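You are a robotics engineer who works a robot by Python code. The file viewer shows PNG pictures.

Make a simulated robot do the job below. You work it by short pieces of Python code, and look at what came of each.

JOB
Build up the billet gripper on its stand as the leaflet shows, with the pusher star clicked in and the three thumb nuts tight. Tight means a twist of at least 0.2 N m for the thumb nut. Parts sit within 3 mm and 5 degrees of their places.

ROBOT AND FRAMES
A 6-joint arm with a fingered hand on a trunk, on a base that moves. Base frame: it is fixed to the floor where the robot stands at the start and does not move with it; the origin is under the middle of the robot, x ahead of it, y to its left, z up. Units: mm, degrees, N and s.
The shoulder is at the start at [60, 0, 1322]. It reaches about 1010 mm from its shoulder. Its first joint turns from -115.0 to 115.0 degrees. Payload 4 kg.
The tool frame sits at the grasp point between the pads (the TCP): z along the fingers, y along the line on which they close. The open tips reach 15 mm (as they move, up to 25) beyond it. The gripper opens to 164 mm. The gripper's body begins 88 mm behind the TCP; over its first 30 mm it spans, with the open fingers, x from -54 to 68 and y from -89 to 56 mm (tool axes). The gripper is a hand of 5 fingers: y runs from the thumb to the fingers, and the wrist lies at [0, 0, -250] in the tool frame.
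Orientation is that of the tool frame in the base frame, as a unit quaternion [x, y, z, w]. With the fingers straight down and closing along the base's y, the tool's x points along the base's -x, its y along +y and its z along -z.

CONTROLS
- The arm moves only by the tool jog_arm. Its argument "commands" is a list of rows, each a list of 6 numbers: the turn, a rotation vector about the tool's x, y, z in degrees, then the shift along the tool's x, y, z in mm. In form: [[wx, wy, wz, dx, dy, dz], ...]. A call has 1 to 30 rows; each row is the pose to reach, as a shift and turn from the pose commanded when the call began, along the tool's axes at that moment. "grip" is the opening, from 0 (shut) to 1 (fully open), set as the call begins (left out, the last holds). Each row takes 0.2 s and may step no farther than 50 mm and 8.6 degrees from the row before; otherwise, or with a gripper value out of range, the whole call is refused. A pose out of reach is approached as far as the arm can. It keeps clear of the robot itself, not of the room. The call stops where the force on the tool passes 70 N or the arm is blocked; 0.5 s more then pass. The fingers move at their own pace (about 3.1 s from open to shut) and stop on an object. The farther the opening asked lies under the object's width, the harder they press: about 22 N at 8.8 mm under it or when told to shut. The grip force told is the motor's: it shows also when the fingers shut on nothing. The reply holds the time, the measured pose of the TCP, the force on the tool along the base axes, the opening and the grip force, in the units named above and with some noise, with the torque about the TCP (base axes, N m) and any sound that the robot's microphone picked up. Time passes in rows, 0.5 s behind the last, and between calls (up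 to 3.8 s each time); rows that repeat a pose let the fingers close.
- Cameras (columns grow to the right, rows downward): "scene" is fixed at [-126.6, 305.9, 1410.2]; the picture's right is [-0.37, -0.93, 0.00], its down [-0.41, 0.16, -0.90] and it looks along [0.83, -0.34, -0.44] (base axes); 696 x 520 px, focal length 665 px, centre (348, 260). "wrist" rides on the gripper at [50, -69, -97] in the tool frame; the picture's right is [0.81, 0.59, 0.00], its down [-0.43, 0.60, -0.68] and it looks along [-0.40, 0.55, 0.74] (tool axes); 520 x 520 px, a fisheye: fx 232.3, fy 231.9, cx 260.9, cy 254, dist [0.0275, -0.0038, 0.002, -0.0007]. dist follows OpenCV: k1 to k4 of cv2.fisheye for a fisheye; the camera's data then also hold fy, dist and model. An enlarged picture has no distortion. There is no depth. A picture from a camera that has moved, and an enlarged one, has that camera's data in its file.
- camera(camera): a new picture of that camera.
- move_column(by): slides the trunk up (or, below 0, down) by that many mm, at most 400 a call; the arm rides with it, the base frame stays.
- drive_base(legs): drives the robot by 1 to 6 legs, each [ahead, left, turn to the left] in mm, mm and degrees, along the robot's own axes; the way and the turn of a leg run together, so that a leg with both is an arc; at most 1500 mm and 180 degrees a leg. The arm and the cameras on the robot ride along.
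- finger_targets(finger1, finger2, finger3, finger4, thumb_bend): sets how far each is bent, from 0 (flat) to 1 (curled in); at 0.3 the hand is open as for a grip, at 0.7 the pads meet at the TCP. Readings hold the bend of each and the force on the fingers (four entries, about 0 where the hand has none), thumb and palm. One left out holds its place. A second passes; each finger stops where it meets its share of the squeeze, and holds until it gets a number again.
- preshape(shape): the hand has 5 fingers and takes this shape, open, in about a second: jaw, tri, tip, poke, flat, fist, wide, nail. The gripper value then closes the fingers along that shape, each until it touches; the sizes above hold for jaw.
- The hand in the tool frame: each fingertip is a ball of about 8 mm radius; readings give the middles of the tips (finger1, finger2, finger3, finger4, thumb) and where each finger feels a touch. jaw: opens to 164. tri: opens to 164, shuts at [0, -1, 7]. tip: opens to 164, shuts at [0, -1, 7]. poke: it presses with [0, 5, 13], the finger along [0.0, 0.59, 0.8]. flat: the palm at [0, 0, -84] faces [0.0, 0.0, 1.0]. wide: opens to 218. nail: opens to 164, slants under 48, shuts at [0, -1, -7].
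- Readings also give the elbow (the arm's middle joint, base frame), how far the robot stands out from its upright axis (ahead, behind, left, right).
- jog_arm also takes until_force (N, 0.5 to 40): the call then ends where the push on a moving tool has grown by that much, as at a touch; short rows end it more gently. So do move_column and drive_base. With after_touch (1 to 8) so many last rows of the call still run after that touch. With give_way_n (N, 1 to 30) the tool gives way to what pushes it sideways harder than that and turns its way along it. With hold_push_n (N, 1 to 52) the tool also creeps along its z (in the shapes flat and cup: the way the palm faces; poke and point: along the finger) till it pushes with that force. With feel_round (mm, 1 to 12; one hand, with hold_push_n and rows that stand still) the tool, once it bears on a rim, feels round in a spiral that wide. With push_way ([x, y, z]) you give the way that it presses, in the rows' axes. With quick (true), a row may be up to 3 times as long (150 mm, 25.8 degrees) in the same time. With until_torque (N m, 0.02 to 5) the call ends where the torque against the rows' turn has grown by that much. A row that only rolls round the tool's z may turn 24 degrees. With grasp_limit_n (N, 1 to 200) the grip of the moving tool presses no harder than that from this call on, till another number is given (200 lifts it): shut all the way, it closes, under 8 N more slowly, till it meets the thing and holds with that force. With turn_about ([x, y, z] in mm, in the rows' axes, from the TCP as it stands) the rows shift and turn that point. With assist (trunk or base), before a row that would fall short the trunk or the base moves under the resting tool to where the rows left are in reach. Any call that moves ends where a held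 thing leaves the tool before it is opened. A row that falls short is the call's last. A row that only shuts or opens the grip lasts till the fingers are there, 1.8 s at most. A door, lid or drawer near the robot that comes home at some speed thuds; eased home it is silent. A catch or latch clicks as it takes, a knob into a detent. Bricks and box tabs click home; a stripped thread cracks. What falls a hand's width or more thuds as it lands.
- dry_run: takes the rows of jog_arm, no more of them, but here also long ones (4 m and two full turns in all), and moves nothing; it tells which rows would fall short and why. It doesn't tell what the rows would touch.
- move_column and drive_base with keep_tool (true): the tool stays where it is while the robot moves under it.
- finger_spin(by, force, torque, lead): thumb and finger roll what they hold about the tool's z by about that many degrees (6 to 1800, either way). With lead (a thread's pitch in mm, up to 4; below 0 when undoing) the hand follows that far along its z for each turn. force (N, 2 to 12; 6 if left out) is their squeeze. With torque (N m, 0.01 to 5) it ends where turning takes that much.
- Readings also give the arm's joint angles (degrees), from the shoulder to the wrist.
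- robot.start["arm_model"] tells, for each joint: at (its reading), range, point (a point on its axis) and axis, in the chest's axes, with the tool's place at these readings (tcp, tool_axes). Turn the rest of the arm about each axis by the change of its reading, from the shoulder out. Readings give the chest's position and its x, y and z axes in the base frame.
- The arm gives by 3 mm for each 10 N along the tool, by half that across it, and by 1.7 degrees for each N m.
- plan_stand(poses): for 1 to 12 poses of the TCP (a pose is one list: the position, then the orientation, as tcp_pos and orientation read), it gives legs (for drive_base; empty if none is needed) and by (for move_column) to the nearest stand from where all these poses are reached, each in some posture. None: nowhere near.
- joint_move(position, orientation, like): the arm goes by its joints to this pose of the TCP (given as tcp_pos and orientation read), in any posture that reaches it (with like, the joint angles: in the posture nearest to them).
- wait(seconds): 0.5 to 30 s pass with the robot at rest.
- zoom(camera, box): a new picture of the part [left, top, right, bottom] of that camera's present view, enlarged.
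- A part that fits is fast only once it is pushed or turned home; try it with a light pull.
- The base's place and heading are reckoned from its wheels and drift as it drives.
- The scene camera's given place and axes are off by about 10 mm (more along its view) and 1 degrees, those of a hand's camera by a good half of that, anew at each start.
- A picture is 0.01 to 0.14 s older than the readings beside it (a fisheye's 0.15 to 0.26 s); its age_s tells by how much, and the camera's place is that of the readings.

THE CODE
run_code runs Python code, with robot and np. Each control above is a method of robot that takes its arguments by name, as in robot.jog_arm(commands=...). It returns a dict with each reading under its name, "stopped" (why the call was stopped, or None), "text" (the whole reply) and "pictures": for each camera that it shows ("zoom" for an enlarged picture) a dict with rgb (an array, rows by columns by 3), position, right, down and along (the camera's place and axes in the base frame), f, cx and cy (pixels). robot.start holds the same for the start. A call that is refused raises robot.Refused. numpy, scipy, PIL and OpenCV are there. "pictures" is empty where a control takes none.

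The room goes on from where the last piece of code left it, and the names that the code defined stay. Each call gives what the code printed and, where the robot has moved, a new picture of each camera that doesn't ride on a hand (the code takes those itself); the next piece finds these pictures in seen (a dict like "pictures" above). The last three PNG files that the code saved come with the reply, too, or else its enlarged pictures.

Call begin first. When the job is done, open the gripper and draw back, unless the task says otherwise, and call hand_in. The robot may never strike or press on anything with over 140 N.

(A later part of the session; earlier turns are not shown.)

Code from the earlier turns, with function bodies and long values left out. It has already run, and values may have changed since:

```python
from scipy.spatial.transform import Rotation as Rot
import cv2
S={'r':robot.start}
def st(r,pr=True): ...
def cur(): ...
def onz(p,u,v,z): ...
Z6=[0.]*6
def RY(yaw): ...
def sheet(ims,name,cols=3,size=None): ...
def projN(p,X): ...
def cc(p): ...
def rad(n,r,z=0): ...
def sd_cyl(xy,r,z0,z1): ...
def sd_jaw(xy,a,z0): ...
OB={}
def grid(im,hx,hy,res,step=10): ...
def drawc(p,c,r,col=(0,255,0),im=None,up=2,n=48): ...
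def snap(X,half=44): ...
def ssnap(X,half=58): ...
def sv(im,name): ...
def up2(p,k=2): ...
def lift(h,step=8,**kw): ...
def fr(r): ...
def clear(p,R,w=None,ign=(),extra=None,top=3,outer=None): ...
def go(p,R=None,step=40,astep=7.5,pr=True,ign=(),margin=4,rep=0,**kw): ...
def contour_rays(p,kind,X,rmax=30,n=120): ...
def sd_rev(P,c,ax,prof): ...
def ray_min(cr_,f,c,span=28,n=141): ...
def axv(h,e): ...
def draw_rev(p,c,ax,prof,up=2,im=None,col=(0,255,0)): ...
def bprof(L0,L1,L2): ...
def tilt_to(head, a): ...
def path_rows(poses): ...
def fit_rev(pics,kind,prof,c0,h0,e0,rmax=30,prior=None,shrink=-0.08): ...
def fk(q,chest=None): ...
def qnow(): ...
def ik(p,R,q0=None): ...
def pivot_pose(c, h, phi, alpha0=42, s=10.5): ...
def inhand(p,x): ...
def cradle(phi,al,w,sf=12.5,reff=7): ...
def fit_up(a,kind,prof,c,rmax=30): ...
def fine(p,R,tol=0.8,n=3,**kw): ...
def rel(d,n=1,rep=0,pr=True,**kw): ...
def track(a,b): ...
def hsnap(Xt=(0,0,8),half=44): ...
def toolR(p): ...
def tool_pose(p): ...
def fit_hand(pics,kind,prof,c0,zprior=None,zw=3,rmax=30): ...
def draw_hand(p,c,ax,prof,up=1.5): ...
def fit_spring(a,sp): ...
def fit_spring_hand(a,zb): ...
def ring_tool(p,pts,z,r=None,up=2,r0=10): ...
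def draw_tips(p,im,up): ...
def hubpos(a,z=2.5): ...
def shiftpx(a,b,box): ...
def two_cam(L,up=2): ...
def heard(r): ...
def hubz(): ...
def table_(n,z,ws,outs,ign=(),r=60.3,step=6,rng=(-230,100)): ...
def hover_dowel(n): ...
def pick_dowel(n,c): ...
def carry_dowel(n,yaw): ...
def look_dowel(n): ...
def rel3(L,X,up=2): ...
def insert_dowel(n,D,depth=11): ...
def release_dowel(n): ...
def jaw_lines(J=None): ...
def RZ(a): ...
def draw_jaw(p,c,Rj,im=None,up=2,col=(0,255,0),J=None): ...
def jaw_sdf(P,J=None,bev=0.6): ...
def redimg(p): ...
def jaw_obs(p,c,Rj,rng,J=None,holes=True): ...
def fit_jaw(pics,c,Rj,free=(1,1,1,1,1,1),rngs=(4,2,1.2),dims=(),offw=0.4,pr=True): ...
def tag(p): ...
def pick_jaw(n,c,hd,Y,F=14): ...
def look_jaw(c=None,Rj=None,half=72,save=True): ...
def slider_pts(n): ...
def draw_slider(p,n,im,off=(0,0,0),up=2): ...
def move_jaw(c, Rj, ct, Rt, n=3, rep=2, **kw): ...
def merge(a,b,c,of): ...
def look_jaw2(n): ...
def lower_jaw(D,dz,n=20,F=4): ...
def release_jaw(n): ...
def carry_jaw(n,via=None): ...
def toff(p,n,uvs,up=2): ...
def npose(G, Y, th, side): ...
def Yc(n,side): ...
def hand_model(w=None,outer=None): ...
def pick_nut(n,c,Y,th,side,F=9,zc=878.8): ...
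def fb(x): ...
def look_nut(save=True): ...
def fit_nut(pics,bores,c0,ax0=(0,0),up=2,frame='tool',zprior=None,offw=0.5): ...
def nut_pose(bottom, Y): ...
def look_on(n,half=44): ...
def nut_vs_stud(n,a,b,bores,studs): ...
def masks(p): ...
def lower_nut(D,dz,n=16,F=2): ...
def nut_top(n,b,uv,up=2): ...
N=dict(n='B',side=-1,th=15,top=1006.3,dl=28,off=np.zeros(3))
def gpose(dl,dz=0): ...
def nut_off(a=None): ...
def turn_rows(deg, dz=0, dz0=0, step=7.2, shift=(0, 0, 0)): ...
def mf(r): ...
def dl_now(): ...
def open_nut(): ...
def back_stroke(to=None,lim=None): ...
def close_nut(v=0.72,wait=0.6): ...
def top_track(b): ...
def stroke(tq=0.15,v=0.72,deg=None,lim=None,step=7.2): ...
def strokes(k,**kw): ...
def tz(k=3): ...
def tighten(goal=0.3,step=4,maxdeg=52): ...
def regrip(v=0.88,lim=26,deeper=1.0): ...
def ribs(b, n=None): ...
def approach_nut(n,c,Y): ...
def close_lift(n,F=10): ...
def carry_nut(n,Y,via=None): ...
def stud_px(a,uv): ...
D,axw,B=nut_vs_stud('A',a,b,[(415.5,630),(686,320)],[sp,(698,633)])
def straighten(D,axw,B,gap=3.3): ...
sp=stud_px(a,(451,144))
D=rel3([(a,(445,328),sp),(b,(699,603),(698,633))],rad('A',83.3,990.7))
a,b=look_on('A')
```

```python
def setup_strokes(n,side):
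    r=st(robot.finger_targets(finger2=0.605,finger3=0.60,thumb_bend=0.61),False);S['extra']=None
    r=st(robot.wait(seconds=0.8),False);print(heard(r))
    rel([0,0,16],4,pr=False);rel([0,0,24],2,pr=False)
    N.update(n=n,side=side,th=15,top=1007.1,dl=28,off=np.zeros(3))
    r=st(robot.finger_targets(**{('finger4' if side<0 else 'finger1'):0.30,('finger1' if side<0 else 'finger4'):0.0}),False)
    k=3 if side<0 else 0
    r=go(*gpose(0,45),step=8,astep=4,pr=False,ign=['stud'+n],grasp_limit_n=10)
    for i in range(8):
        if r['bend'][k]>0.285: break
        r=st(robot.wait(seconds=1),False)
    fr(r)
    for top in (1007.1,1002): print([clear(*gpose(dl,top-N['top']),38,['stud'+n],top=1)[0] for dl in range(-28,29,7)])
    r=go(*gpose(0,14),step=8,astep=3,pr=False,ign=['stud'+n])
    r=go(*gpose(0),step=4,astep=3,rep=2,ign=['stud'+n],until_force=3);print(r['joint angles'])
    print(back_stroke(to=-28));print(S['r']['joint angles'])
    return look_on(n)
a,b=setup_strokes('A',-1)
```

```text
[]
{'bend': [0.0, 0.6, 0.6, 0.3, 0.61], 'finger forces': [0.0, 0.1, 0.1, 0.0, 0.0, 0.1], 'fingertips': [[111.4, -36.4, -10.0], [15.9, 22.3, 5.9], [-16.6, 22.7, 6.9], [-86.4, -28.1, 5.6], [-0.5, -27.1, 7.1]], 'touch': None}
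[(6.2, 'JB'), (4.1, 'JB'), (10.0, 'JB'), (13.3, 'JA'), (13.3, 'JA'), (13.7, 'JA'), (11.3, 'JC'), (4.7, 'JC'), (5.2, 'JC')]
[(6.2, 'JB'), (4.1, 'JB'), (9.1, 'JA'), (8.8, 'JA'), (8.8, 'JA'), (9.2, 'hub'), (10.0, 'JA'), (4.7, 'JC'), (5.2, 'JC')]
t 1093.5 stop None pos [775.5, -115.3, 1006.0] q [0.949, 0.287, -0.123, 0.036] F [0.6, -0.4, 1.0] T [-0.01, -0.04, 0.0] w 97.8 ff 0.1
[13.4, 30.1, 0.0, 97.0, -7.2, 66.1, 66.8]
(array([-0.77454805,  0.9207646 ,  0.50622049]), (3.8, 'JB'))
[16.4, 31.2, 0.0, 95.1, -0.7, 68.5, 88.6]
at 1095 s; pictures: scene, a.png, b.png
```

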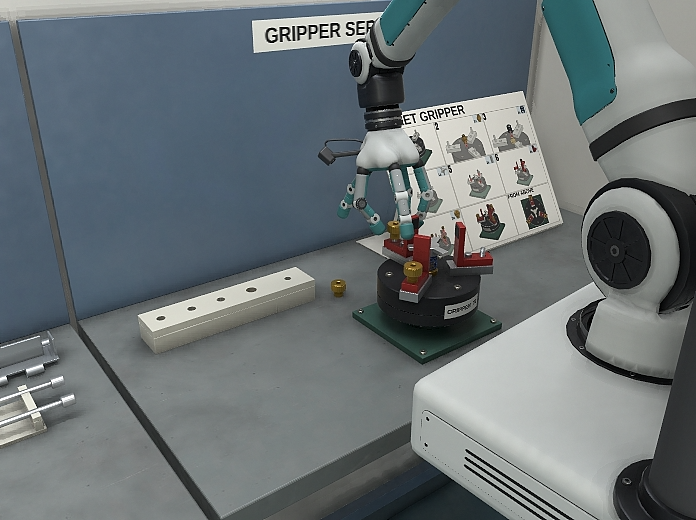

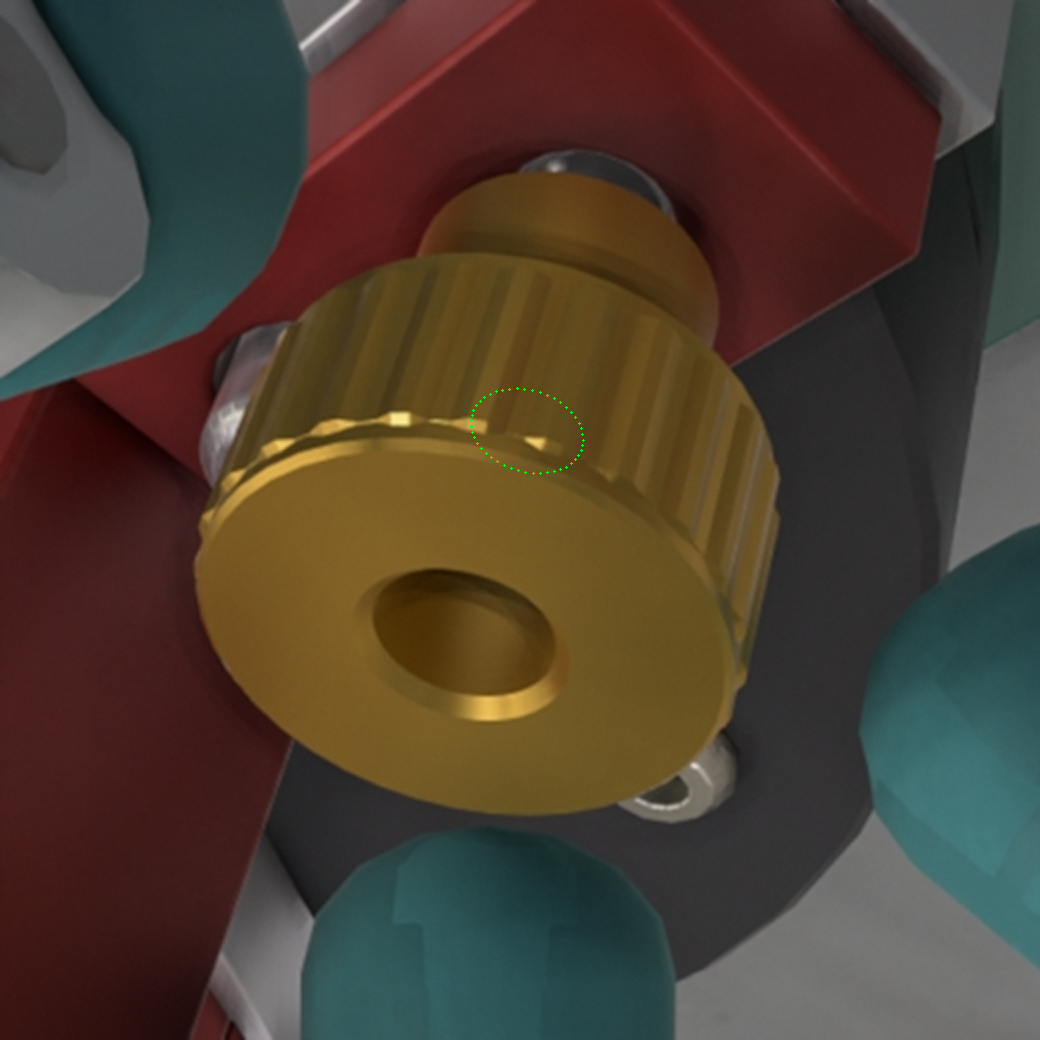

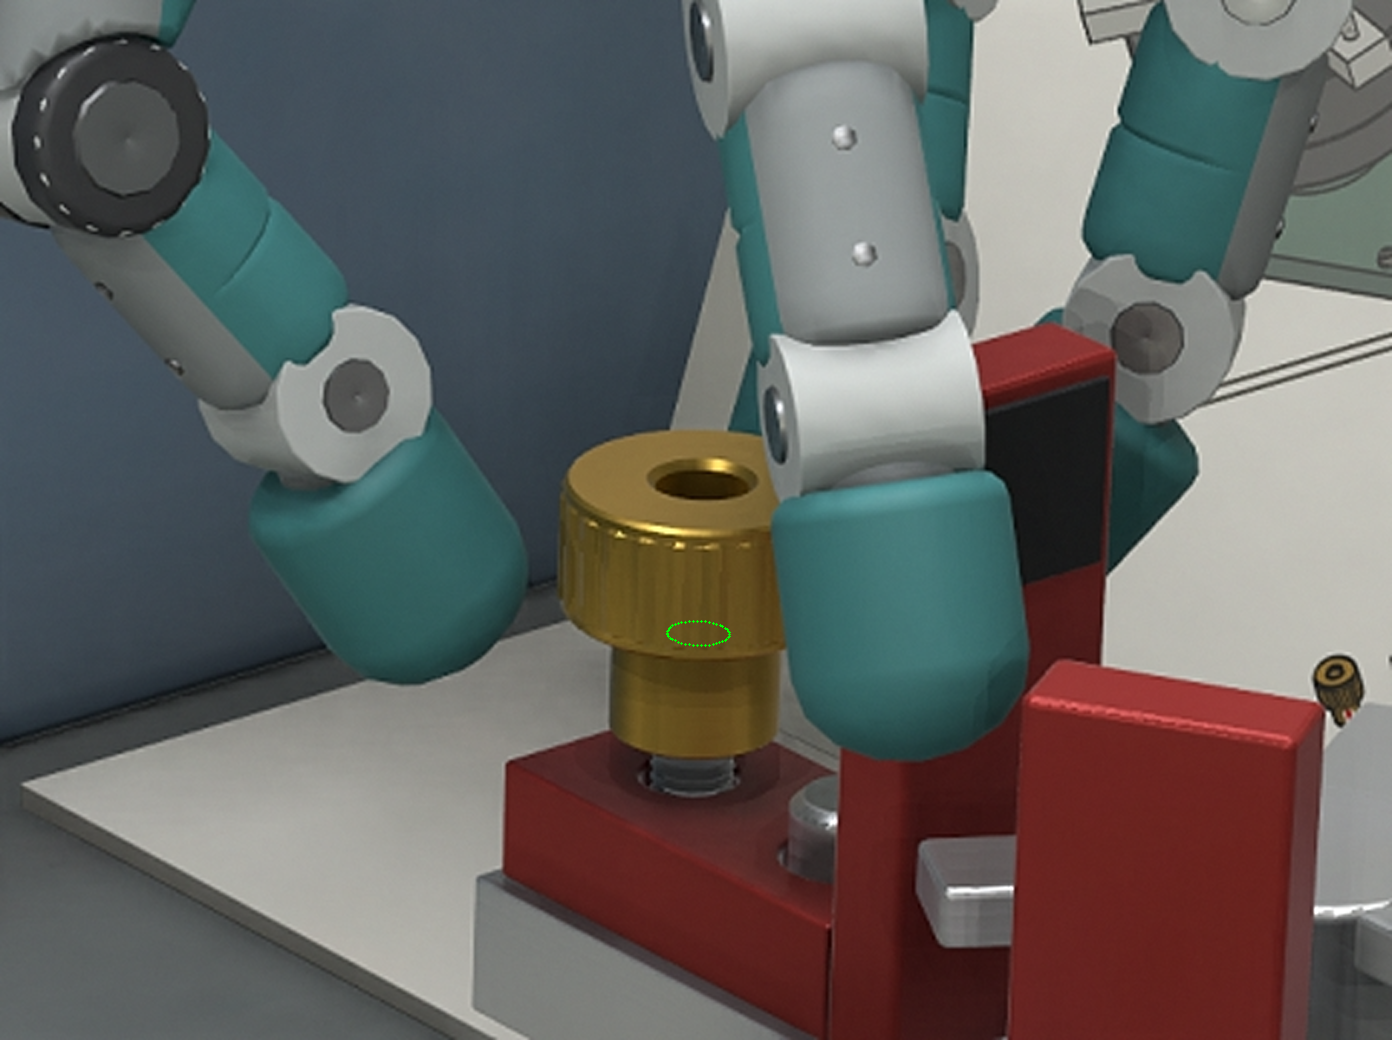

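```python
N.update(ref=b,box=(320,226,374,253),uv=(703,478));N['top']=top_track(b)[0];print(N['top'])
r=strokes(6)
```

```text
1006.4059566217952
t1101.5 e[ 0.2 -0.1 -0.7] cl(4.0, 'JB') f0[1.5, 1.4, 5.8] F0[-2.8, 1.4, 4.4] turn56 F[0.9, 5.4, 1.1] Tz0.02 ff[3.6, 2.3, 10.5] sp(0.0, 0.3) top1006.20 q0.95  []
t1108.7 e[1.6 1.6 0.7] cl(3.5, 'JB') f0[1.3, 1.8, 6.0] F0[-3.3, 1.6, 4.4] turn56 F[0.7, 3.9, 3.0] Tz0.01 ff[3.7, 2.5, 9.9] sp(0.0, 0.3) top1006.02 q0.88  []
t1115.9 e[-0.4  0.5 -1.4] cl(4.6, 'JB') f0[1.6, 1.5, 4.9] F0[-2.1, 1.6, 3.2] turn56 F[2.2, -0.4, 2.8] Tz-0.01 ff[3.2, 1.8, 3.3] sp(0.0, 0.3) top1005.82 q0.96  []
t1123.1 e[ 0.2 -2.6  0.2] cl(5.0, 'JB') f0[1.3, 1.4, 5.1] F0[-2.1, 1.9, 2.6] turn56 F[0.8, -0.5, 1.8] Tz0.02 ff[2.5, 1.8, 3.3] sp(0.0, 0.3) top1005.68 q0.97  []
t1130.4 e[0.8 2.3 0.8] cl(5.5, 'JB') f0[1.2, 1.6, 5.5] F0[-2.2, 2.7, 3.3] turn56 F[3.0, 2.7, 0.5] Tz0.02 ff[3.7, 3.7, 9.4] sp(0.0, 0.3) top1005.53 q0.84  []
t1137.8 e[-1.4 -0.3  0.4] cl(4.3, 'JB') f0[1.0, 1.6, 5.6] F0[-2.5, 3.2, 4.0] turn56 F[0.2, 3.9, 2.3] Tz0.03 ff[3.5, 2.1, 7.5] sp(0.0, 0.3) top1005.37 q0.94  []
real 49 02:25
at 1138 s; pictures: scene, b.png
```

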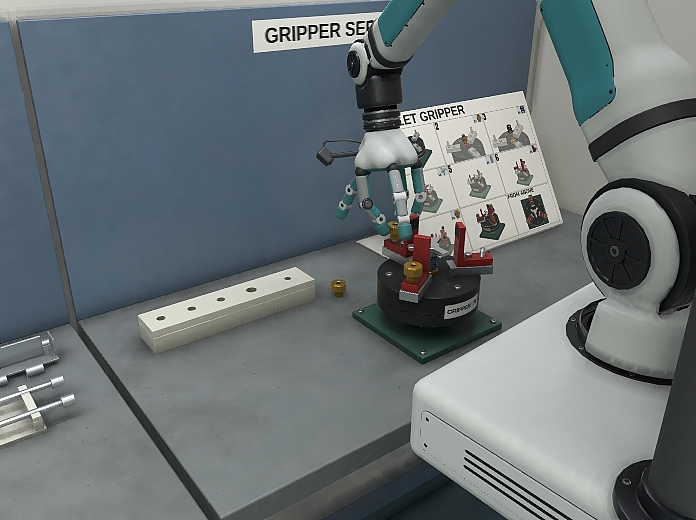

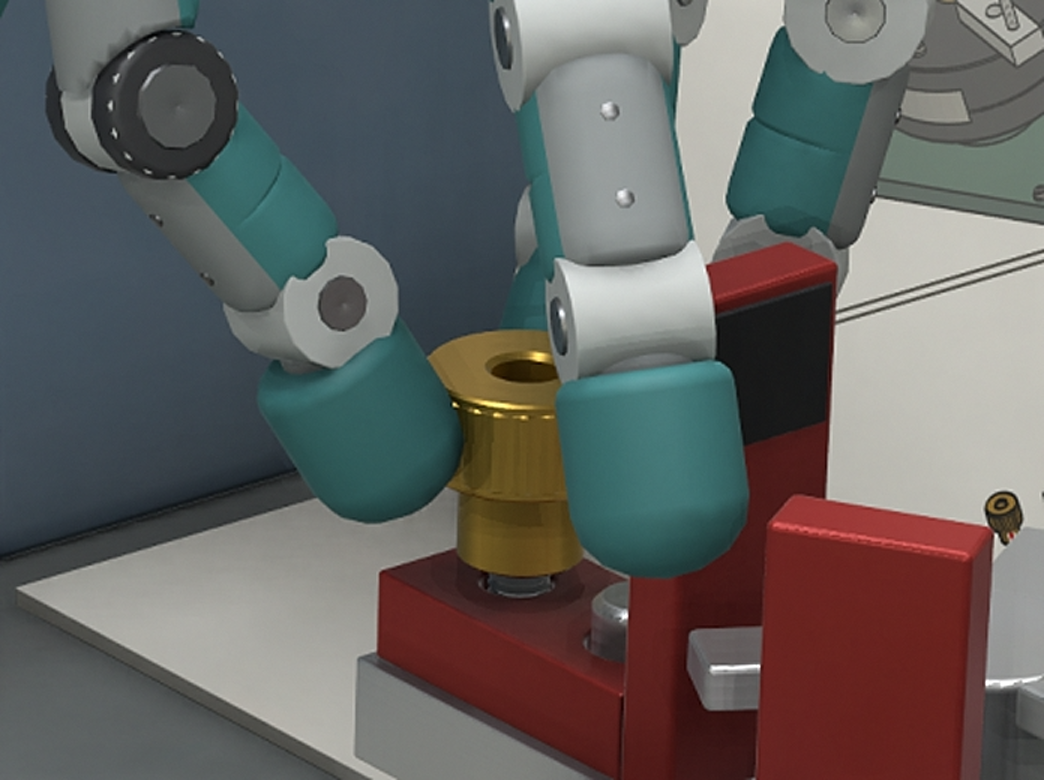

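```python
N['box']=(320,226,360,253)
r=strokes(30)
```

```text
t1145.0 e[ 1.6 -1.5  0.2] cl(4.8, 'JB') f0[1.0, 1.4, 4.8] F0[-1.7, 1.6, 2.3] turn56 F[0.5, -0.7, 1.0] Tz0.0 ff[2.0, 2.2, 3.3] sp(0.0, 0.3) top1005.20 q0.99  []
t1152.3 e[-0.9  2.2 -0. ] cl(5.8, 'JC') f0[1.2, 1.4, 5.4] F0[-1.9, 2.9, 4.3] turn56 F[3.3, 4.4, 0.9] Tz0.0 ff[3.7, 3.4, 9.6] sp(0.0, 0.3) top1005.01 q0.98  []
t1159.5 e[ 0.7 -0.5 -0.4] cl(4.7, 'JB') f0[1.3, 1.5, 5.8] F0[-1.5, 2.9, 4.3] turn56 F[1.9, 4.3, 2.4] Tz0.0 ff[3.3, 3.3, 8.6] sp(0.0, 0.3) top1004.86 q0.97  []
t1166.7 e[-1.6  0.4  0.4] cl(5.2, 'JB') f0[1.3, 1.7, 5.5] F0[-1.7, 2.7, 4.5] turn56 F[4.0, 2.8, 0.3] Tz-0.01 ff[3.8, 3.2, 9.1] sp(0.0, 0.3) top1004.67 q0.96  []
t1173.8 e[ 0.4  0.4 -0.6] cl(3.6, 'JB') f0[1.0, 1.4, 5.3] F0[-2.8, 2.2, 3.4] turn56 F[3.3, 5.1, 0.4] Tz0.02 ff[3.3, 2.7, 8.8] sp(0.0, 0.3) top1004.56 q0.95  []
t1181.1 e[-0.5 -2.1  0.2] cl(3.4, 'JB') f0[1.8, 1.2, 5.1] F0[-2.5, 1.9, 3.8] turn56 F[2.0, 3.7, 1.8] Tz0.03 ff[3.6, 2.0, 8.2] sp(0.0, 0.3) top1004.36 q0.99  []
t1188.4 e[-0.3  2.3  0.8] cl(3.6, 'JB') f0[1.5, 1.5, 5.1] F0[-2.9, 1.2, 2.9] turn56 F[2.6, 4.1, 1.4] Tz0.03 ff[3.7, 1.5, 7.9] sp(0.0, 0.3) top1004.16 q0.98  []
t1195.6 e[ 2.4 -0.  -0.6] cl(4.1, 'JB') f0[0.8, 1.8, 5.4] F0[-3.0, 1.4, 3.1] turn56 F[1.4, 2.5, 1.8] Tz-0.01 ff[3.8, 2.7, 8.1] sp(0.0, 0.3) top1003.98 q0.97  []
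t1202.8 e[-0.9 -1.2  0.5] cl(4.9, 'JB') f0[0.9, 1.5, 5.4] F0[-1.5, 2.4, 3.4] turn56 F[2.4, 4.5, 1.7] Tz0.03 ff[3.7, 2.6, 10.1] sp(0.0, 0.3) top1003.79 q0.99  []
t1210.3 e[-1.1  1.4  0.1] cl(4.8, 'JB') f0[1.6, 1.4, 5.1] F0[-1.4, 2.0, 3.5] turn56 F[1.4, 4.0, 0.9] Tz0.03 ff[4.3, 2.0, 9.4] sp(0.0, 0.3) top1003.64 q0.97  []
t1217.5 e[ 0.5 -1.1 -0.5] cl(4.4, 'JB') f0[1.9, 1.5, 4.5] F0[-0.8, 0.9, 1.9] turn56 F[2.1, 0.0, 0.9] Tz0.02 ff[2.9, 1.2, 2.9] sp(0.0, 0.3) top1003.50 q0.97  []
t1224.6 e[ 0.1 -1.1 -0. ] cl(4.8, 'JB') f0[1.8, 1.6, 4.6] F0[-1.1, 1.9, 1.6] turn56 F[0.9, 0.2, -0.9] Tz0.06 ff[2.4, 1.5, 2.8] sp(0.0, 0.3) top1003.35 q0.98  []
t1231.6 e[-0.1 -1.  -0.3] cl(4.4, 'JB') f0[1.9, 1.4, 5.3] F0[-1.1, 2.4, 3.0] turn56 F[-0.9, 1.0, 0.0] Tz-0.02 ff[1.9, 1.3, 3.4] sp(0.0, 0.3) top1003.20 q0.99  []
t1238.7 e[-0.9  1.   0.5] cl(4.7, 'JB') f0[1.5, 1.5, 5.4] F0[-2.4, 2.9, 4.4] turn56 F[0.6, 6.8, -1.3] Tz0.03 ff[3.2, 1.0, 9.8] sp(0.0, 0.3) top1003.03 q0.98  []
t1246.0 e[-0.3  2.  -0.5] cl(3.8, 'JB') f0[1.0, 1.6, 5.2] F0[-2.7, 2.2, 2.7] turn56 F[0.0, 4.8, 0.2] Tz-0.01 ff[3.6, 1.2, 9.1] sp(0.0, 0.3) top1002.91 q0.96  []
t1253.2 e[ 1.2 -0.9 -0.5] cl(3.8, 'JB') f0[0.9, 1.8, 4.7] F0[-1.4, 1.6, 1.1] turn56 F[0.3, 2.1, 2.1] Tz-0.04 ff[2.1, 1.2, 4.6] sp(0.0, 0.3) top1002.71 q0.97  []
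t1260.4 e[0.6 0.3 0.6] cl(4.7, 'JB') f0[1.4, 1.7, 6.0] F0[-2.5, 2.1, 5.4] turn56 F[2.2, 4.2, 0.9] Tz0.02 ff[3.6, 2.6, 10.6] sp(0.0, 0.3) top1002.55 q0.98  []
t1267.6 e[ 0.1 -1.1  1.5] cl(4.4, 'JB') f0[1.5, 1.5, 5.6] F0[-1.8, 2.9, 4.6] turn56 F[2.3, 1.8, 2.7] Tz0.02 ff[2.2, 2.1, 4.8] sp(0.0, 0.3) top1002.37 q0.99  []
t1274.6 e[ 0.5  0.2 -0.7] cl(4.1, 'JB') f0[1.4, 1.4, 5.8] F0[-2.2, 2.0, 4.1] turn56 F[1.6, 0.2, 2.2] Tz0.02 ff[2.1, 2.6, 4.1] sp(0.0, 0.3) top1002.22 q0.97  []
t1281.9 e[-0.5 -0.  -0. ] cl(5.0, 'JB') f0[1.3, 1.5, 5.8] F0[-2.6, 2.8, 3.4] turn56 F[1.8, 3.1, 1.3] Tz-0.01 ff[2.8, 3.5, 9.2] sp(0.0, 0.3) top1002.04 q0.97  []
t1289.1 e[-1.5  0.4 -0.5] cl(4.9, 'JC') f0[1.9, 1.5, 5.2] F0[-2.6, 1.8, 3.2] turn56 F[1.2, -0.8, 1.4] Tz0.03 ff[2.5, 1.9, 3.4] sp(0.0, 0.3) top1001.91 q0.98  []
t1296.1 e[ 2.  -0.5 -0.6] cl(3.8, 'JB') f0[1.5, 1.4, 5.0] F0[-0.7, 2.6, 2.3] turn56 F[2.3, -0.8, 0.6] Tz0.01 ff[2.3, 2.4, 2.6] sp(0.0, 0.3) top1001.76 q0.99  []
t1303.4 e[-1.1 -0.1 -0.2] cl(4.5, 'JC') f0[1.5, 1.4, 5.7] F0[-1.7, 2.5, 4.0] turn56 F[1.5, -0.2, 2.8] Tz0.04 ff[2.5, 2.3, 4.3] sp(0.0, 0.3) top1001.60 q0.98  []
t1310.6 e[-0.1  0.6  0.5] cl(4.1, 'JB') f0[1.1, 1.6, 6.3] F0[-2.1, 2.3, 3.8] turn56 F[0.1, 2.2, 1.6] Tz0.02 ff[1.9, 1.4, 4.7] sp(0.0, 0.3) top1001.45 q0.97  []
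t1317.7 e[-2.2 -1.   0.5] cl(3.2, 'JC') f0[1.8, 1.4, 5.3] F0[-2.3, 1.9, 4.1] turn56 F[-1.2, 6.9, -0.5] Tz0.03 ff[3.0, 1.0, 9.8] sp(0.0, 0.3) top1001.37 q0.99  []
t1324.9 e[0.8 1.1 0.1] cl(3.5, 'JB') f0[1.5, 1.3, 6.3] F0[-2.7, 2.1, 3.6] turn56 F[-4.2, 5.9, 2.7] Tz0.13 ff[5.4, 1.7, 11.6] sp(0.0, 0.3) top1001.30 q0.96  []
t1333.0 e[ 0.4  0.2 -0.1] cl(3.6, 'JC') f0[2.1, 1.7, 5.9] F0[-2.0, 0.6, 4.4] turn56 F[-2.0, 4.8, 1.4] Tz0.07 ff[3.6, 1.0, 8.1] sp(0.0, 0.3) top1001.27 q0.97  []
real 222 02:29
at 1333 s; pictures: scene, b.png
```

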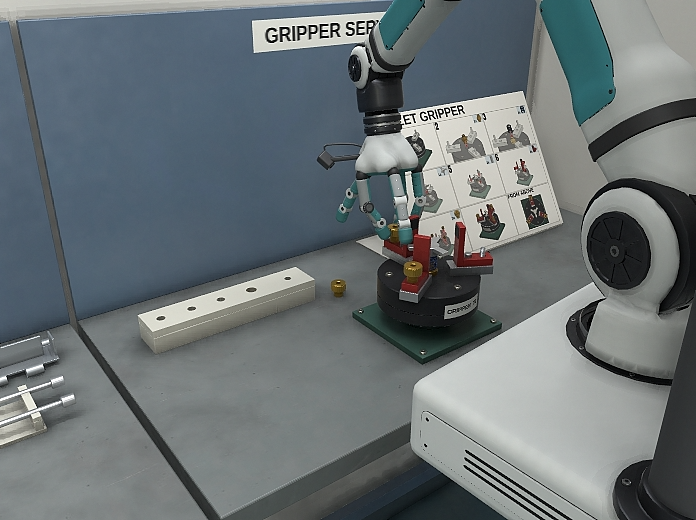

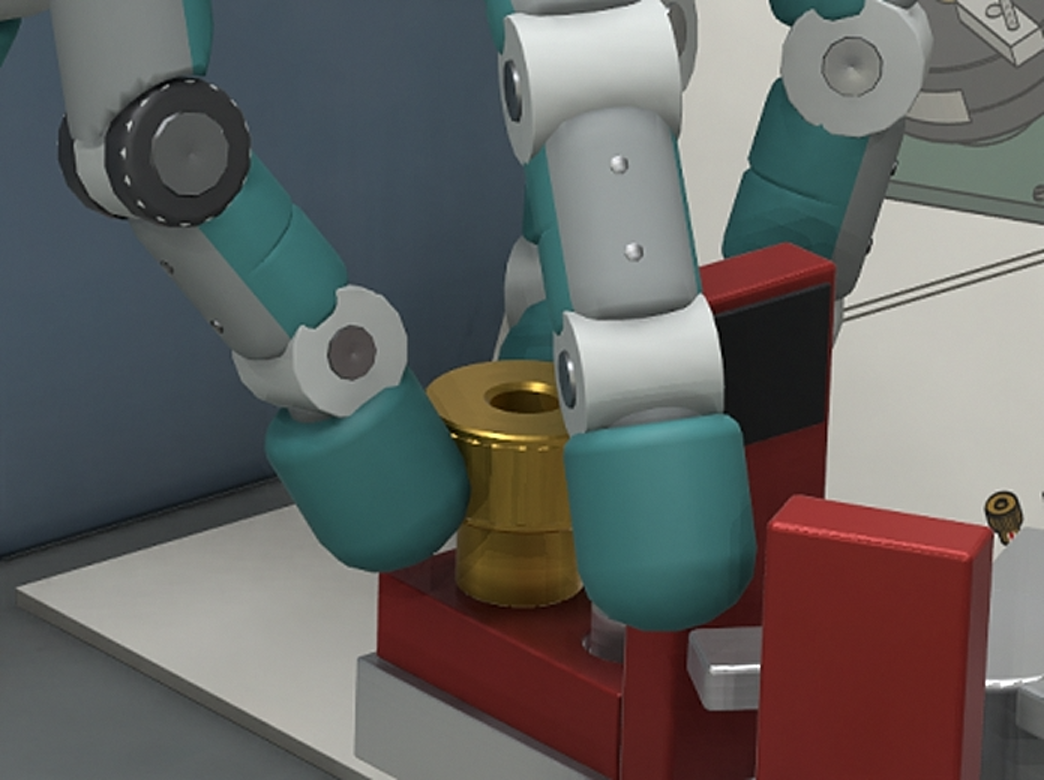

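```python
def firm(goal=0.3):
    open_nut();r=st(robot.wait(seconds=0.6),False)
    N['b0']=ssnap(rad(N['n'],83.3,1002.7),half=40)
    e,cl=back_stroke(to=7,lim=200);print(e.round(1),cl)
    rel([0,0,-1],1,pr=False)
    c118=clear(*cur(),20,['stud'+N['n']],outer=118,top=1)[0];print(c118);assert c118[0]>2
    r=st(robot.jog_arm(commands=[Z6]*5,grip=0.0,grasp_limit_n=200))
    r=st(robot.wait(seconds=2.0));fr(r)
    g=cur()[0]+cur()[1].apply([0,0,6.5])
    cl=[clear(*npose(g,Yc(N['n'],N['side'])+d,15,N['side']),None,['stud'+N['n']],top=1)[0] for d in (7,0,-7,-14,-21,-27)];print(cl);assert min(cl)[0]>0.5
    N['dl']=26;tighten(goal,step=3,maxdeg=33);N['dl']=28
    print('held',tz(5),S['r']['force'],S['r']['finger forces'])
def unfirm():
    kw={('finger4' if N['side']<0 else 'finger1'):0.30,('finger1' if N['side']<0 else 'finger4'):0.0}
    r=st(robot.finger_targets(finger2=0.605,finger3=0.60,thumb_bend=0.61,**kw),False);r=st(robot.wait(seconds=1),False);fr(r);print('free',tz(3))
    print(back_stroke(to=-28));b=ssnap(rad(N['n'],83.3,1002.7),half=40);print(top_track(N['b0']),top_track(b))
    sheet([cv2.resize(ribs(x),None,fx=2,fy=1.5) for x in (N['b0'],b)],'c.png',1);sv(up2(b,1.5),'b.png')
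firm()
```

```text
[ 0.4 -2.3 -0.1] (4.2, 'JB')
(5.8, 'JA')
t 1338.2 stop None pos [773.4, -117.1, 997.5] q [0.93, 0.343, -0.125, 0.044] F [-3.0, -0.9, -0.6] T [0.03, -0.01, 0.04] w 19.6 ff 21.4
t 1340.2 stop None pos [773.8, -117.3, 997.4] q [0.93, 0.345, -0.122, 0.042] F [-5.5, -0.9, 0.1] T [0.06, 0.08, 0.06] w 19.6 ff 21.5
{'bend': [0.27, 0.66, 0.66, 0.27, 0.65], 'finger forces': [0.0, 11.8, 11.8, 0.1, 23.7, 0.0], 'fingertips': [[89.7, -29.2, 4.7], [10.3, 15.1, 5.5], [-10.4, 12.7, 6.2], [-89.5, -29.0, 5.4], [-0.7, -17.2, 6.8]], 'touch': [None, [8.4, 10.0, 6.0], [-7.0, 8.9, 5.9], None, [1.3, -13.2, 6.1]]}
[(3.2, 'JA'), (3.2, 'JA'), (3.4, 'JA'), (3.8, 'JA'), (1.6, 'JB'), (1.8, 'JB')]
T0 0.06
3 dl 4.4 Tz 0.117 F [-3.9, -1.1, 0.5] ff [12.5, 11.7, 24.8] None []
6 dl 1.7 Tz 0.177 F [-4.3, -2.5, 0.1] ff [12.8, 11.4, 26.1] None []
9 dl -1.4 Tz 0.173 F [-4.9, -1.8, 0.3] ff [12.1, 12.1, 25.4] None []
12 dl -4.4 Tz 0.21 F [-3.6, -2.7, 0.2] ff [12.3, 12.6, 24.6] None []
15 dl -7.3 Tz 0.207 F [-2.5, -2.3, 0.0] ff [12.9, 12.7, 26.1] None []
18 dl -10.3 Tz 0.253 F [-6.3, -1.6, 0.3] ff [12.7, 12.4, 27.2] None []
21 dl -13.4 Tz 0.25 F [-3.6, -1.1, -0.1] ff [11.9, 13.2, 26.1] None []
24 dl -16.6 Tz 0.127 F [-8.7, 2.5, 0.7] ff [14.3, 8.6, 21.5] None []
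27 dl -19.7 Tz 0.03 F [-7.1, 3.3, 0.3] ff [16.6, 13.6, 18.0] None []
30 dl -22.8 Tz -0.013 F [-6.0, 3.4, 0.3] ff [17.4, 15.8, 17.3] None []
33 dl -25.6 Tz 0.023 F [-5.4, 3.7, -0.1] ff [17.9, 15.9, 17.2] None []
(np.float64(1001.2564240398128), 0.9746938943862915)
{'bend': [0.27, 0.65, 0.66, 0.27, 0.66], 'finger forces': [0.0, 17.4, 16.0, 0.1, 16.9, 0.0], 'fingertips': [[89.7, -29.2, 4.7], [10.5, 13.9, 6.2], [-8.5, 13.8, 6.5], [-88.1, -29.4, 5.3], [-0.4, -15.6, 5.5]], 'touch': [None, [8.1, 11.2, 5.8], [-6.2, 11.5, 5.4], None, [-0.2, -10.8, 6.6]]}
held 0.028000000000000004 [-6.1, 3.3, 0.5] [0.0, 17.3, 15.7, 0.1, 17.2, 0.0]
at 1364 s; pictures: scene, a.png, b.png
```

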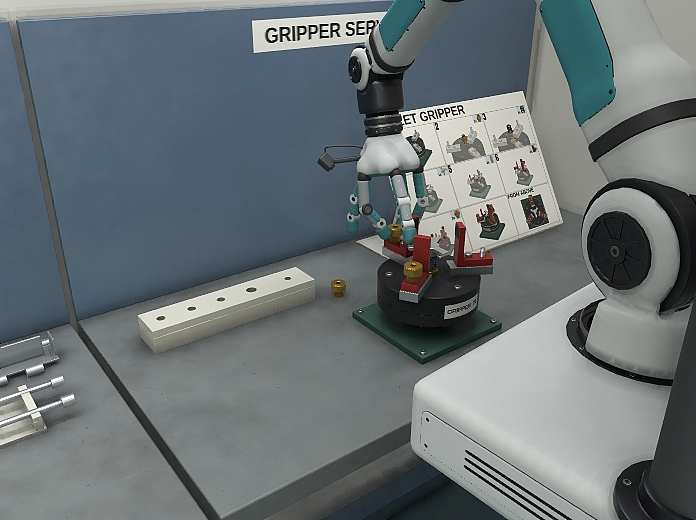

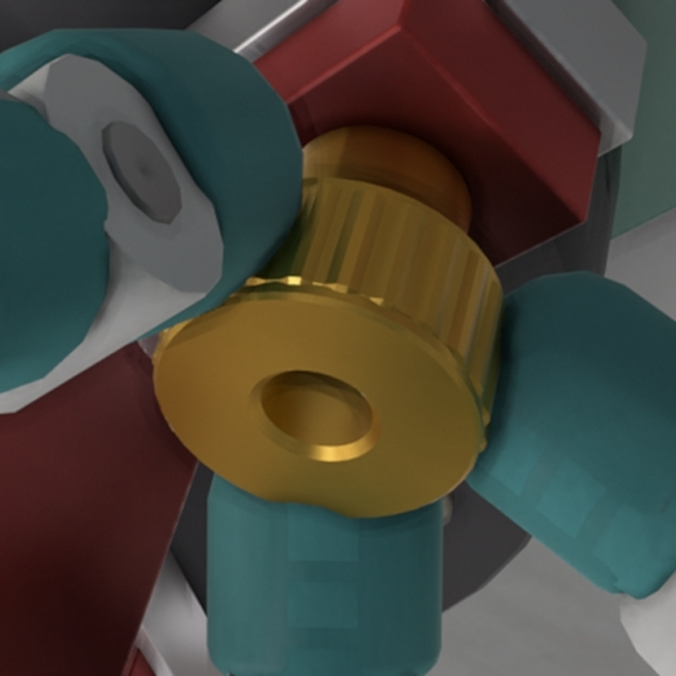

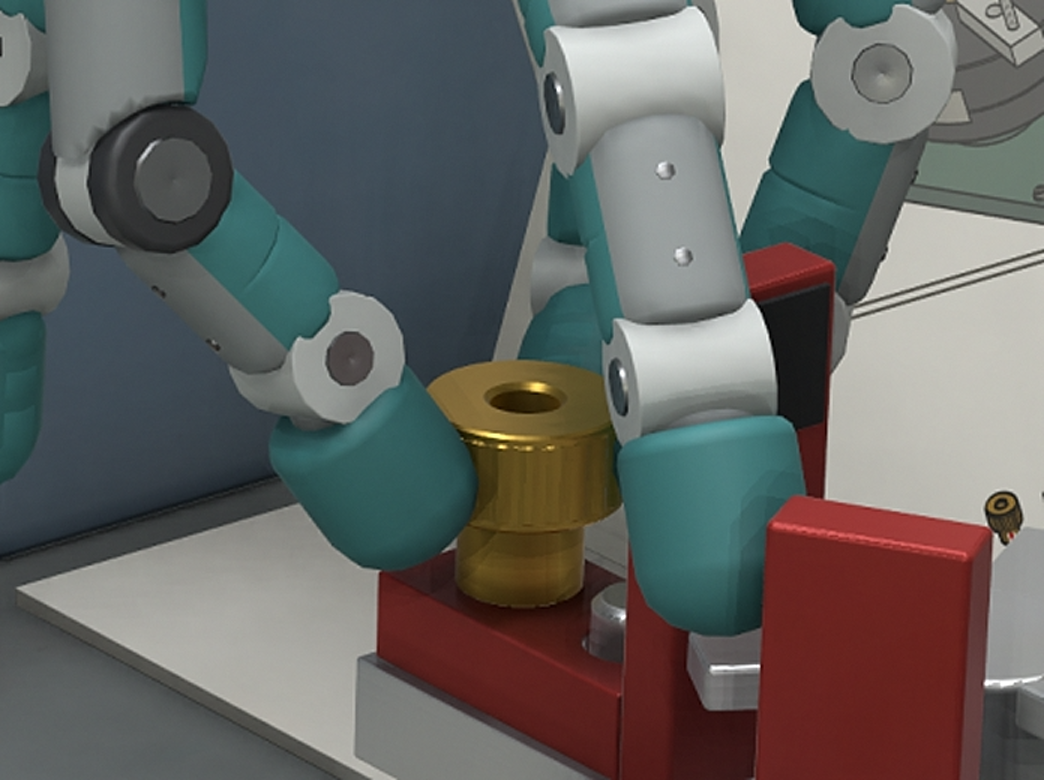

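```python
unfirm()
```

```text
{'bend': [0.0, 0.6, 0.6, 0.3, 0.6], 'finger forces': [0.0, 0.0, 0.0, 0.1, 0.1, 0.0], 'fingertips': [[112.5, -36.2, -11.2], [17.1, 22.4, 5.9], [-17.0, 23.2, 6.1], [-86.4, -27.9, 5.9], [0.5, -27.0, 5.7]], 'touch': None}
free 0.0033333333333333335
(array([-0.04929486, -0.05814361,  0.52672603]), (4.1, 'JB'))
(np.float64(1001.3580744621825), 0.986809253692627) (np.float64(1001.3453042703835), 0.9846590757369995)
at 1368 s; pictures: scene, c.png, b.png
```

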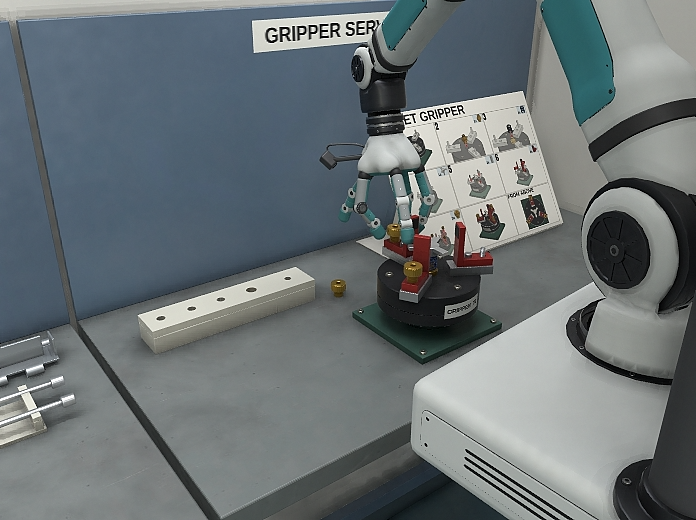

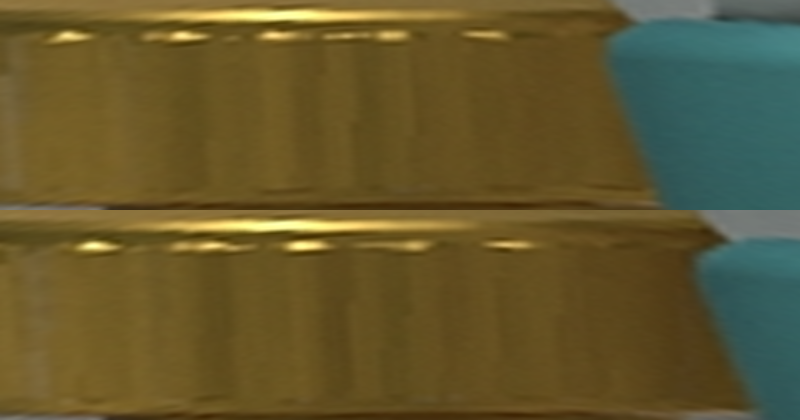

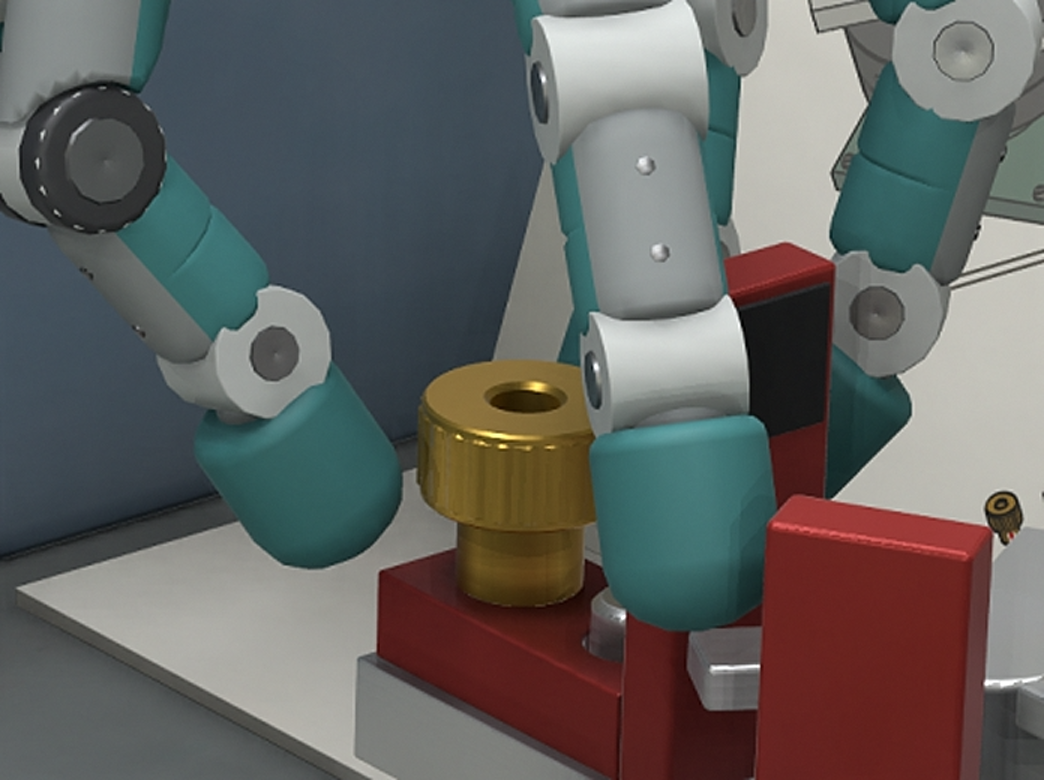

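```python
N['top']=1002.0
firm()
```

```text
[0.9 1.1 0.6] (4.1, 'JB')
(5.7, 'JA')
t 1372.8 stop None pos [774.4, -116.4, 1000.0] q [0.93, 0.342, -0.126, 0.045] F [-1.0, -0.4, 0.5] T [0.01, 0.0, -0.01] w 21.7 ff 14.9
t 1374.8 stop None pos [774.2, -116.4, 998.9] q [0.93, 0.343, -0.125, 0.045] F [-2.4, 0.0, 0.6] T [0.06, 0.05, 0.07] w 21.7 ff 22.2
{'bend': [0.27, 0.66, 0.66, 0.27, 0.65], 'finger forces': [0.0, 12.2, 11.3, 0.1, 19.4, 0.0], 'fingertips': [[88.9, -29.4, 5.3], [10.2, 14.2, 6.5], [-10.4, 15.3, 6.3], [-89.2, -28.7, 4.5], [-0.3, -17.9, 6.3]], 'touch': [None, [6.6, 10.5, 7.4], [-7.0, 9.8, 4.8], None, [0.7, -12.6, 5.1]]}
[(4.8, 'JA'), (4.8, 'JA'), (4.8, 'JA'), (5.0, 'JA'), (1.8, 'JB'), (2.6, 'JB')]
T0 0.065
3 dl 4.3 Tz 0.133 F [-2.5, 0.5, 0.9] ff [13.9, 11.4, 20.1] None []
6 dl 1.4 Tz 0.183 F [-1.9, 0.1, -0.1] ff [14.5, 11.8, 20.7] None []
9 dl -1.3 Tz 0.263 F [-4.0, 1.2, -0.1] ff [14.5, 10.9, 22.9] None []
12 dl -4.2 Tz 0.267 F [-2.3, -0.3, 0.6] ff [13.9, 12.1, 21.9] None []
15 dl -7.5 Tz 0.28 F [-3.1, 2.1, -0.4] ff [13.7, 11.6, 23.3] None []
18 dl -10.3 Tz 0.263 F [-4.0, -1.8, 0.1] ff [10.8, 10.9, 23.7] None []
21 dl -13.5 Tz 0.25 F [-7.4, -1.5, 0.7] ff [12.6, 11.4, 27.2] None []
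24 dl -16.4 Tz 0.197 F [-7.0, -0.7, 0.7] ff [12.4, 11.6, 26.2] None []
27 dl -19.8 Tz 0.023 F [1.0, -2.0, -0.5] ff [10.2, 12.7, 22.3] None []
30 dl -22.6 Tz 0.1 F [1.5, -0.5, 0.4] ff [10.2, 13.1, 22.8] None []
33 dl -25.5 Tz 0.14 F [1.6, 0.2, 0.8] ff [9.3, 13.9, 22.3] None []
(np.float64(1001.2407710700413), 0.9759464859962463)
{'bend': [0.27, 0.66, 0.65, 0.27, 0.65], 'finger forces': [0.1, 8.5, 14.8, 0.1, 22.3, 0.1], 'fingertips': [[88.9, -29.4, 5.3], [10.0, 12.2, 5.6], [-9.9, 14.4, 6.6], [-89.2, -28.7, 4.5], [0.5, -16.7, 6.1]], 'touch': [None, [7.3, 7.6, 7.0], [-9.2, 9.9, 6.1], None, [-1.2, -13.0, 6.0]]}
held 0.158 [1.9, -0.2, -0.3] [0.1, 7.6, 15.7, 0.0, 22.0, 0.1]
at 1397 s; pictures: scene, a.png, b.png
```

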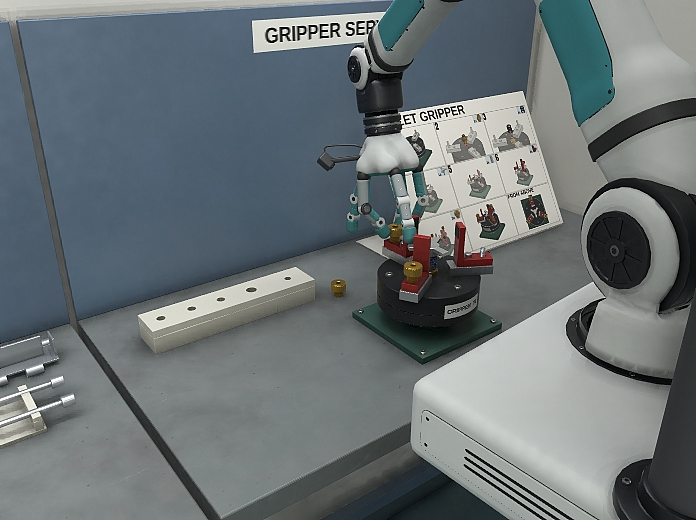

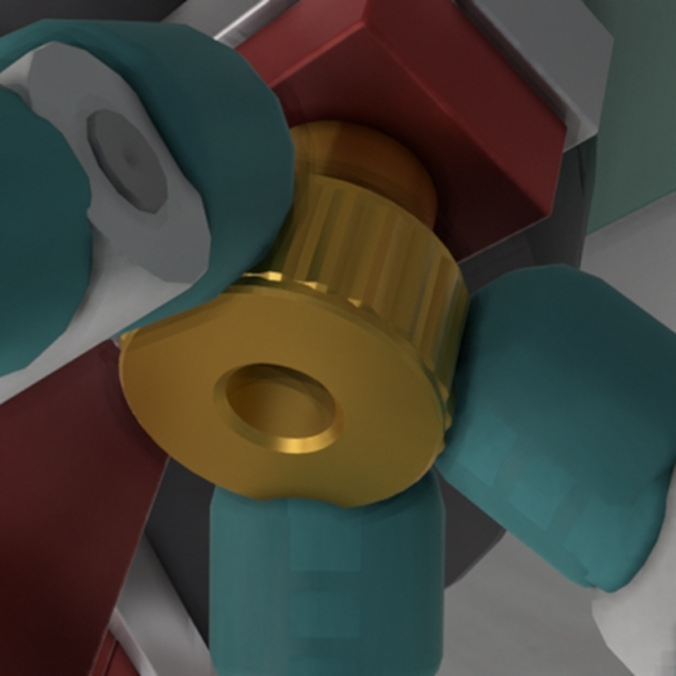

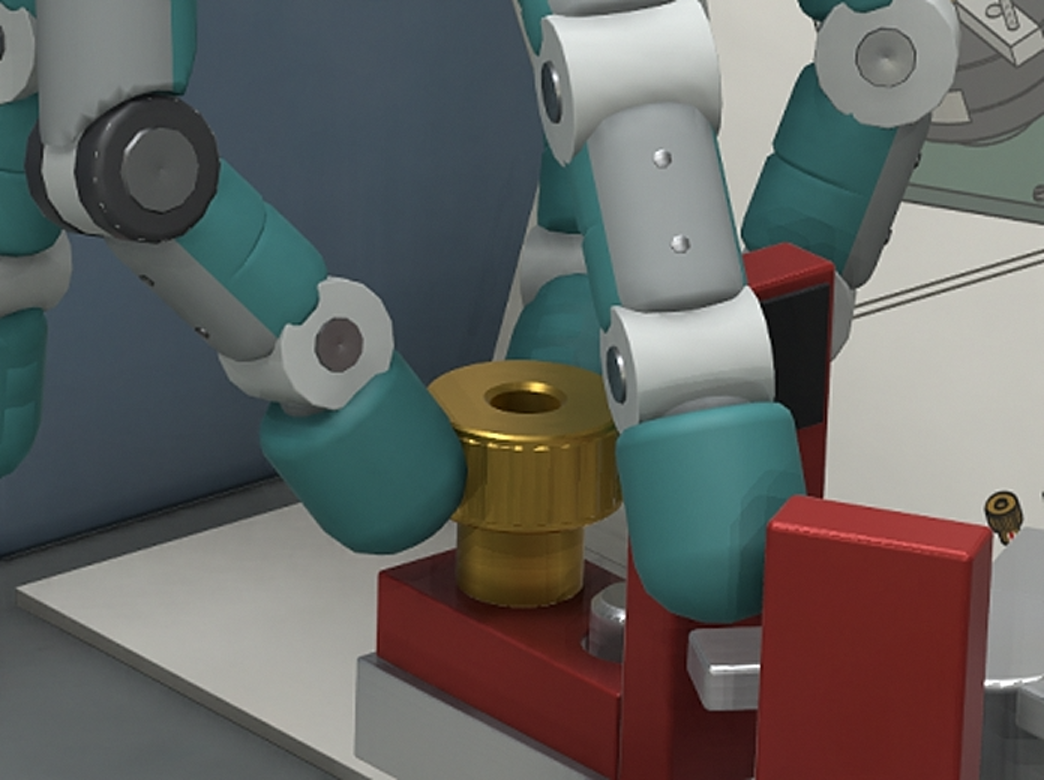

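```python
N['top']=1001.3
unfirm()
rel([0,0,12],3,pr=False);r=rel([0,0,70],5,pr=False)
OB['NA']=sd_cyl(rad('A',83.3),13.3,976.6,1002.2)
c=[830.5,-40]
for y in list(range(-246,-215,3))+list(range(-96,-72,3))+list(range(48,66,3)):
    print(y,[min(clear([*c,z],RY(y),w_,['nutB','table'],outer=o,top=1)[0] for w_,o in((42,118),(24,100))) for z in (885,910,950,1000)])
```

```text
{'bend': [0.09, 0.6, 0.6, 0.3, 0.61], 'finger forces': [0.0, 0.0, 0.0, 0.0, 0.0, 0.0], 'fingertips': [[109.8, -36.2, -8.9], [17.4, 23.0, 7.5], [-17.2, 22.7, 7.1], [-87.0, -27.8, 6.4], [-0.6, -26.9, 6.1]], 'touch': None}
free -0.013333333333333334
(array([-1.49866413,  1.36522033, -0.04259277]), (4.7, 'JB'))
(np.float64(1001.3453998087675), 0.9844548106193542) (np.float64(1001.3426400177027), 0.9849224090576172)
-246 [(-15.5, 'rack'), (-2.0, 'rack'), (15.9, 'NA'), (28.9, 'NA')]
-243 [(-12.3, 'rack'), (-2.0, 'rack'), (16.9, 'NA'), (29.5, 'NA')]
-240 [(-6.2, 'rack'), (-0.6, 'rack'), (18.2, 'NA'), (30.3, 'NA')]
-237 [(-0.5, 'rack'), (2.9, 'rack'), (19.7, 'NA'), (31.4, 'NA')]
-234 [(4.4, 'rack'), (7.3, 'rack'), (21.5, 'NA'), (32.5, 'NA')]
-231 [(9.3, 'rack'), (12.1, 'rack'), (23.5, 'NA'), (33.9, 'NA')]
-228 [(8.8, 'rack'), (17.0, 'rack'), (25.7, 'NA'), (35.4, 'NA')]
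-225 [(6.7, 'rack'), (16.0, 'rack'), (28.0, 'NA'), (37.1, 'NA')]
-222 [(4.6, 'rack'), (14.6, 'rack'), (30.5, 'NA'), (38.8, 'NA')]
-219 [(2.7, 'rack'), (13.2, 'rack'), (33.1, 'NA'), (40.7, 'NA')]
-216 [(0.8, 'rack'), (12.0, 'rack'), (33.7, 'sliderA'), (41.6, 'NA')]
-96 [(-6.2, 'rack'), (-10.4, 'sliderA'), (-9.3, 'sliderA'), (-1.7, 'NA')]
-93 [(-0.5, 'rack'), (-5.7, 'sliderA'), (-5.0, 'sliderA'), (3.3, 'NA')]
-90 [(4.4, 'rack'), (-0.8, 'sliderA'), (-0.2, 'sliderA'), (8.3, 'NA')]
-87 [(9.3, 'rack'), (4.1, 'sliderA'), (4.8, 'sliderA'), (13.3, 'NA')]
-84 [(8.8, 'rack'), (8.8, 'sliderA'), (9.7, 'sliderA'), (18.1, 'NA')]
-81 [(6.7, 'rack'), (13.5, 'sliderA'), (14.6, 'sliderA'), (23.0, 'NA')]
-78 [(4.6, 'rack'), (14.6, 'rack'), (19.4, 'sliderA'), (27.8, 'NA')]
-75 [(2.7, 'rack'), (13.2, 'rack'), (24.3, 'sliderA'), (32.6, 'NA')]
48 [(-2.6, 'rack'), (-10.4, 'sliderA'), (-9.3, 'sliderA'), (-1.7, 'NA')]
51 [(-0.3, 'rack'), (-5.7, 'sliderA'), (-5.0, 'sliderA'), (3.3, 'NA')]
54 [(1.8, 'rack'), (-0.8, 'sliderA'), (-0.2, 'sliderA'), (8.3, 'NA')]
57 [(3.9, 'rack'), (4.1, 'sliderA'), (4.8, 'sliderA'), (13.3, 'NA')]
60 [(2.3, 'rack'), (8.8, 'sliderA'), (9.7, 'sliderA'), (18.1, 'NA')]
63 [(0.3, 'rack'), (7.9, 'rack'), (14.6, 'sliderA'), (23.0, 'NA')]
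at 1403 s; pictures: scene, c.png, b.png
```

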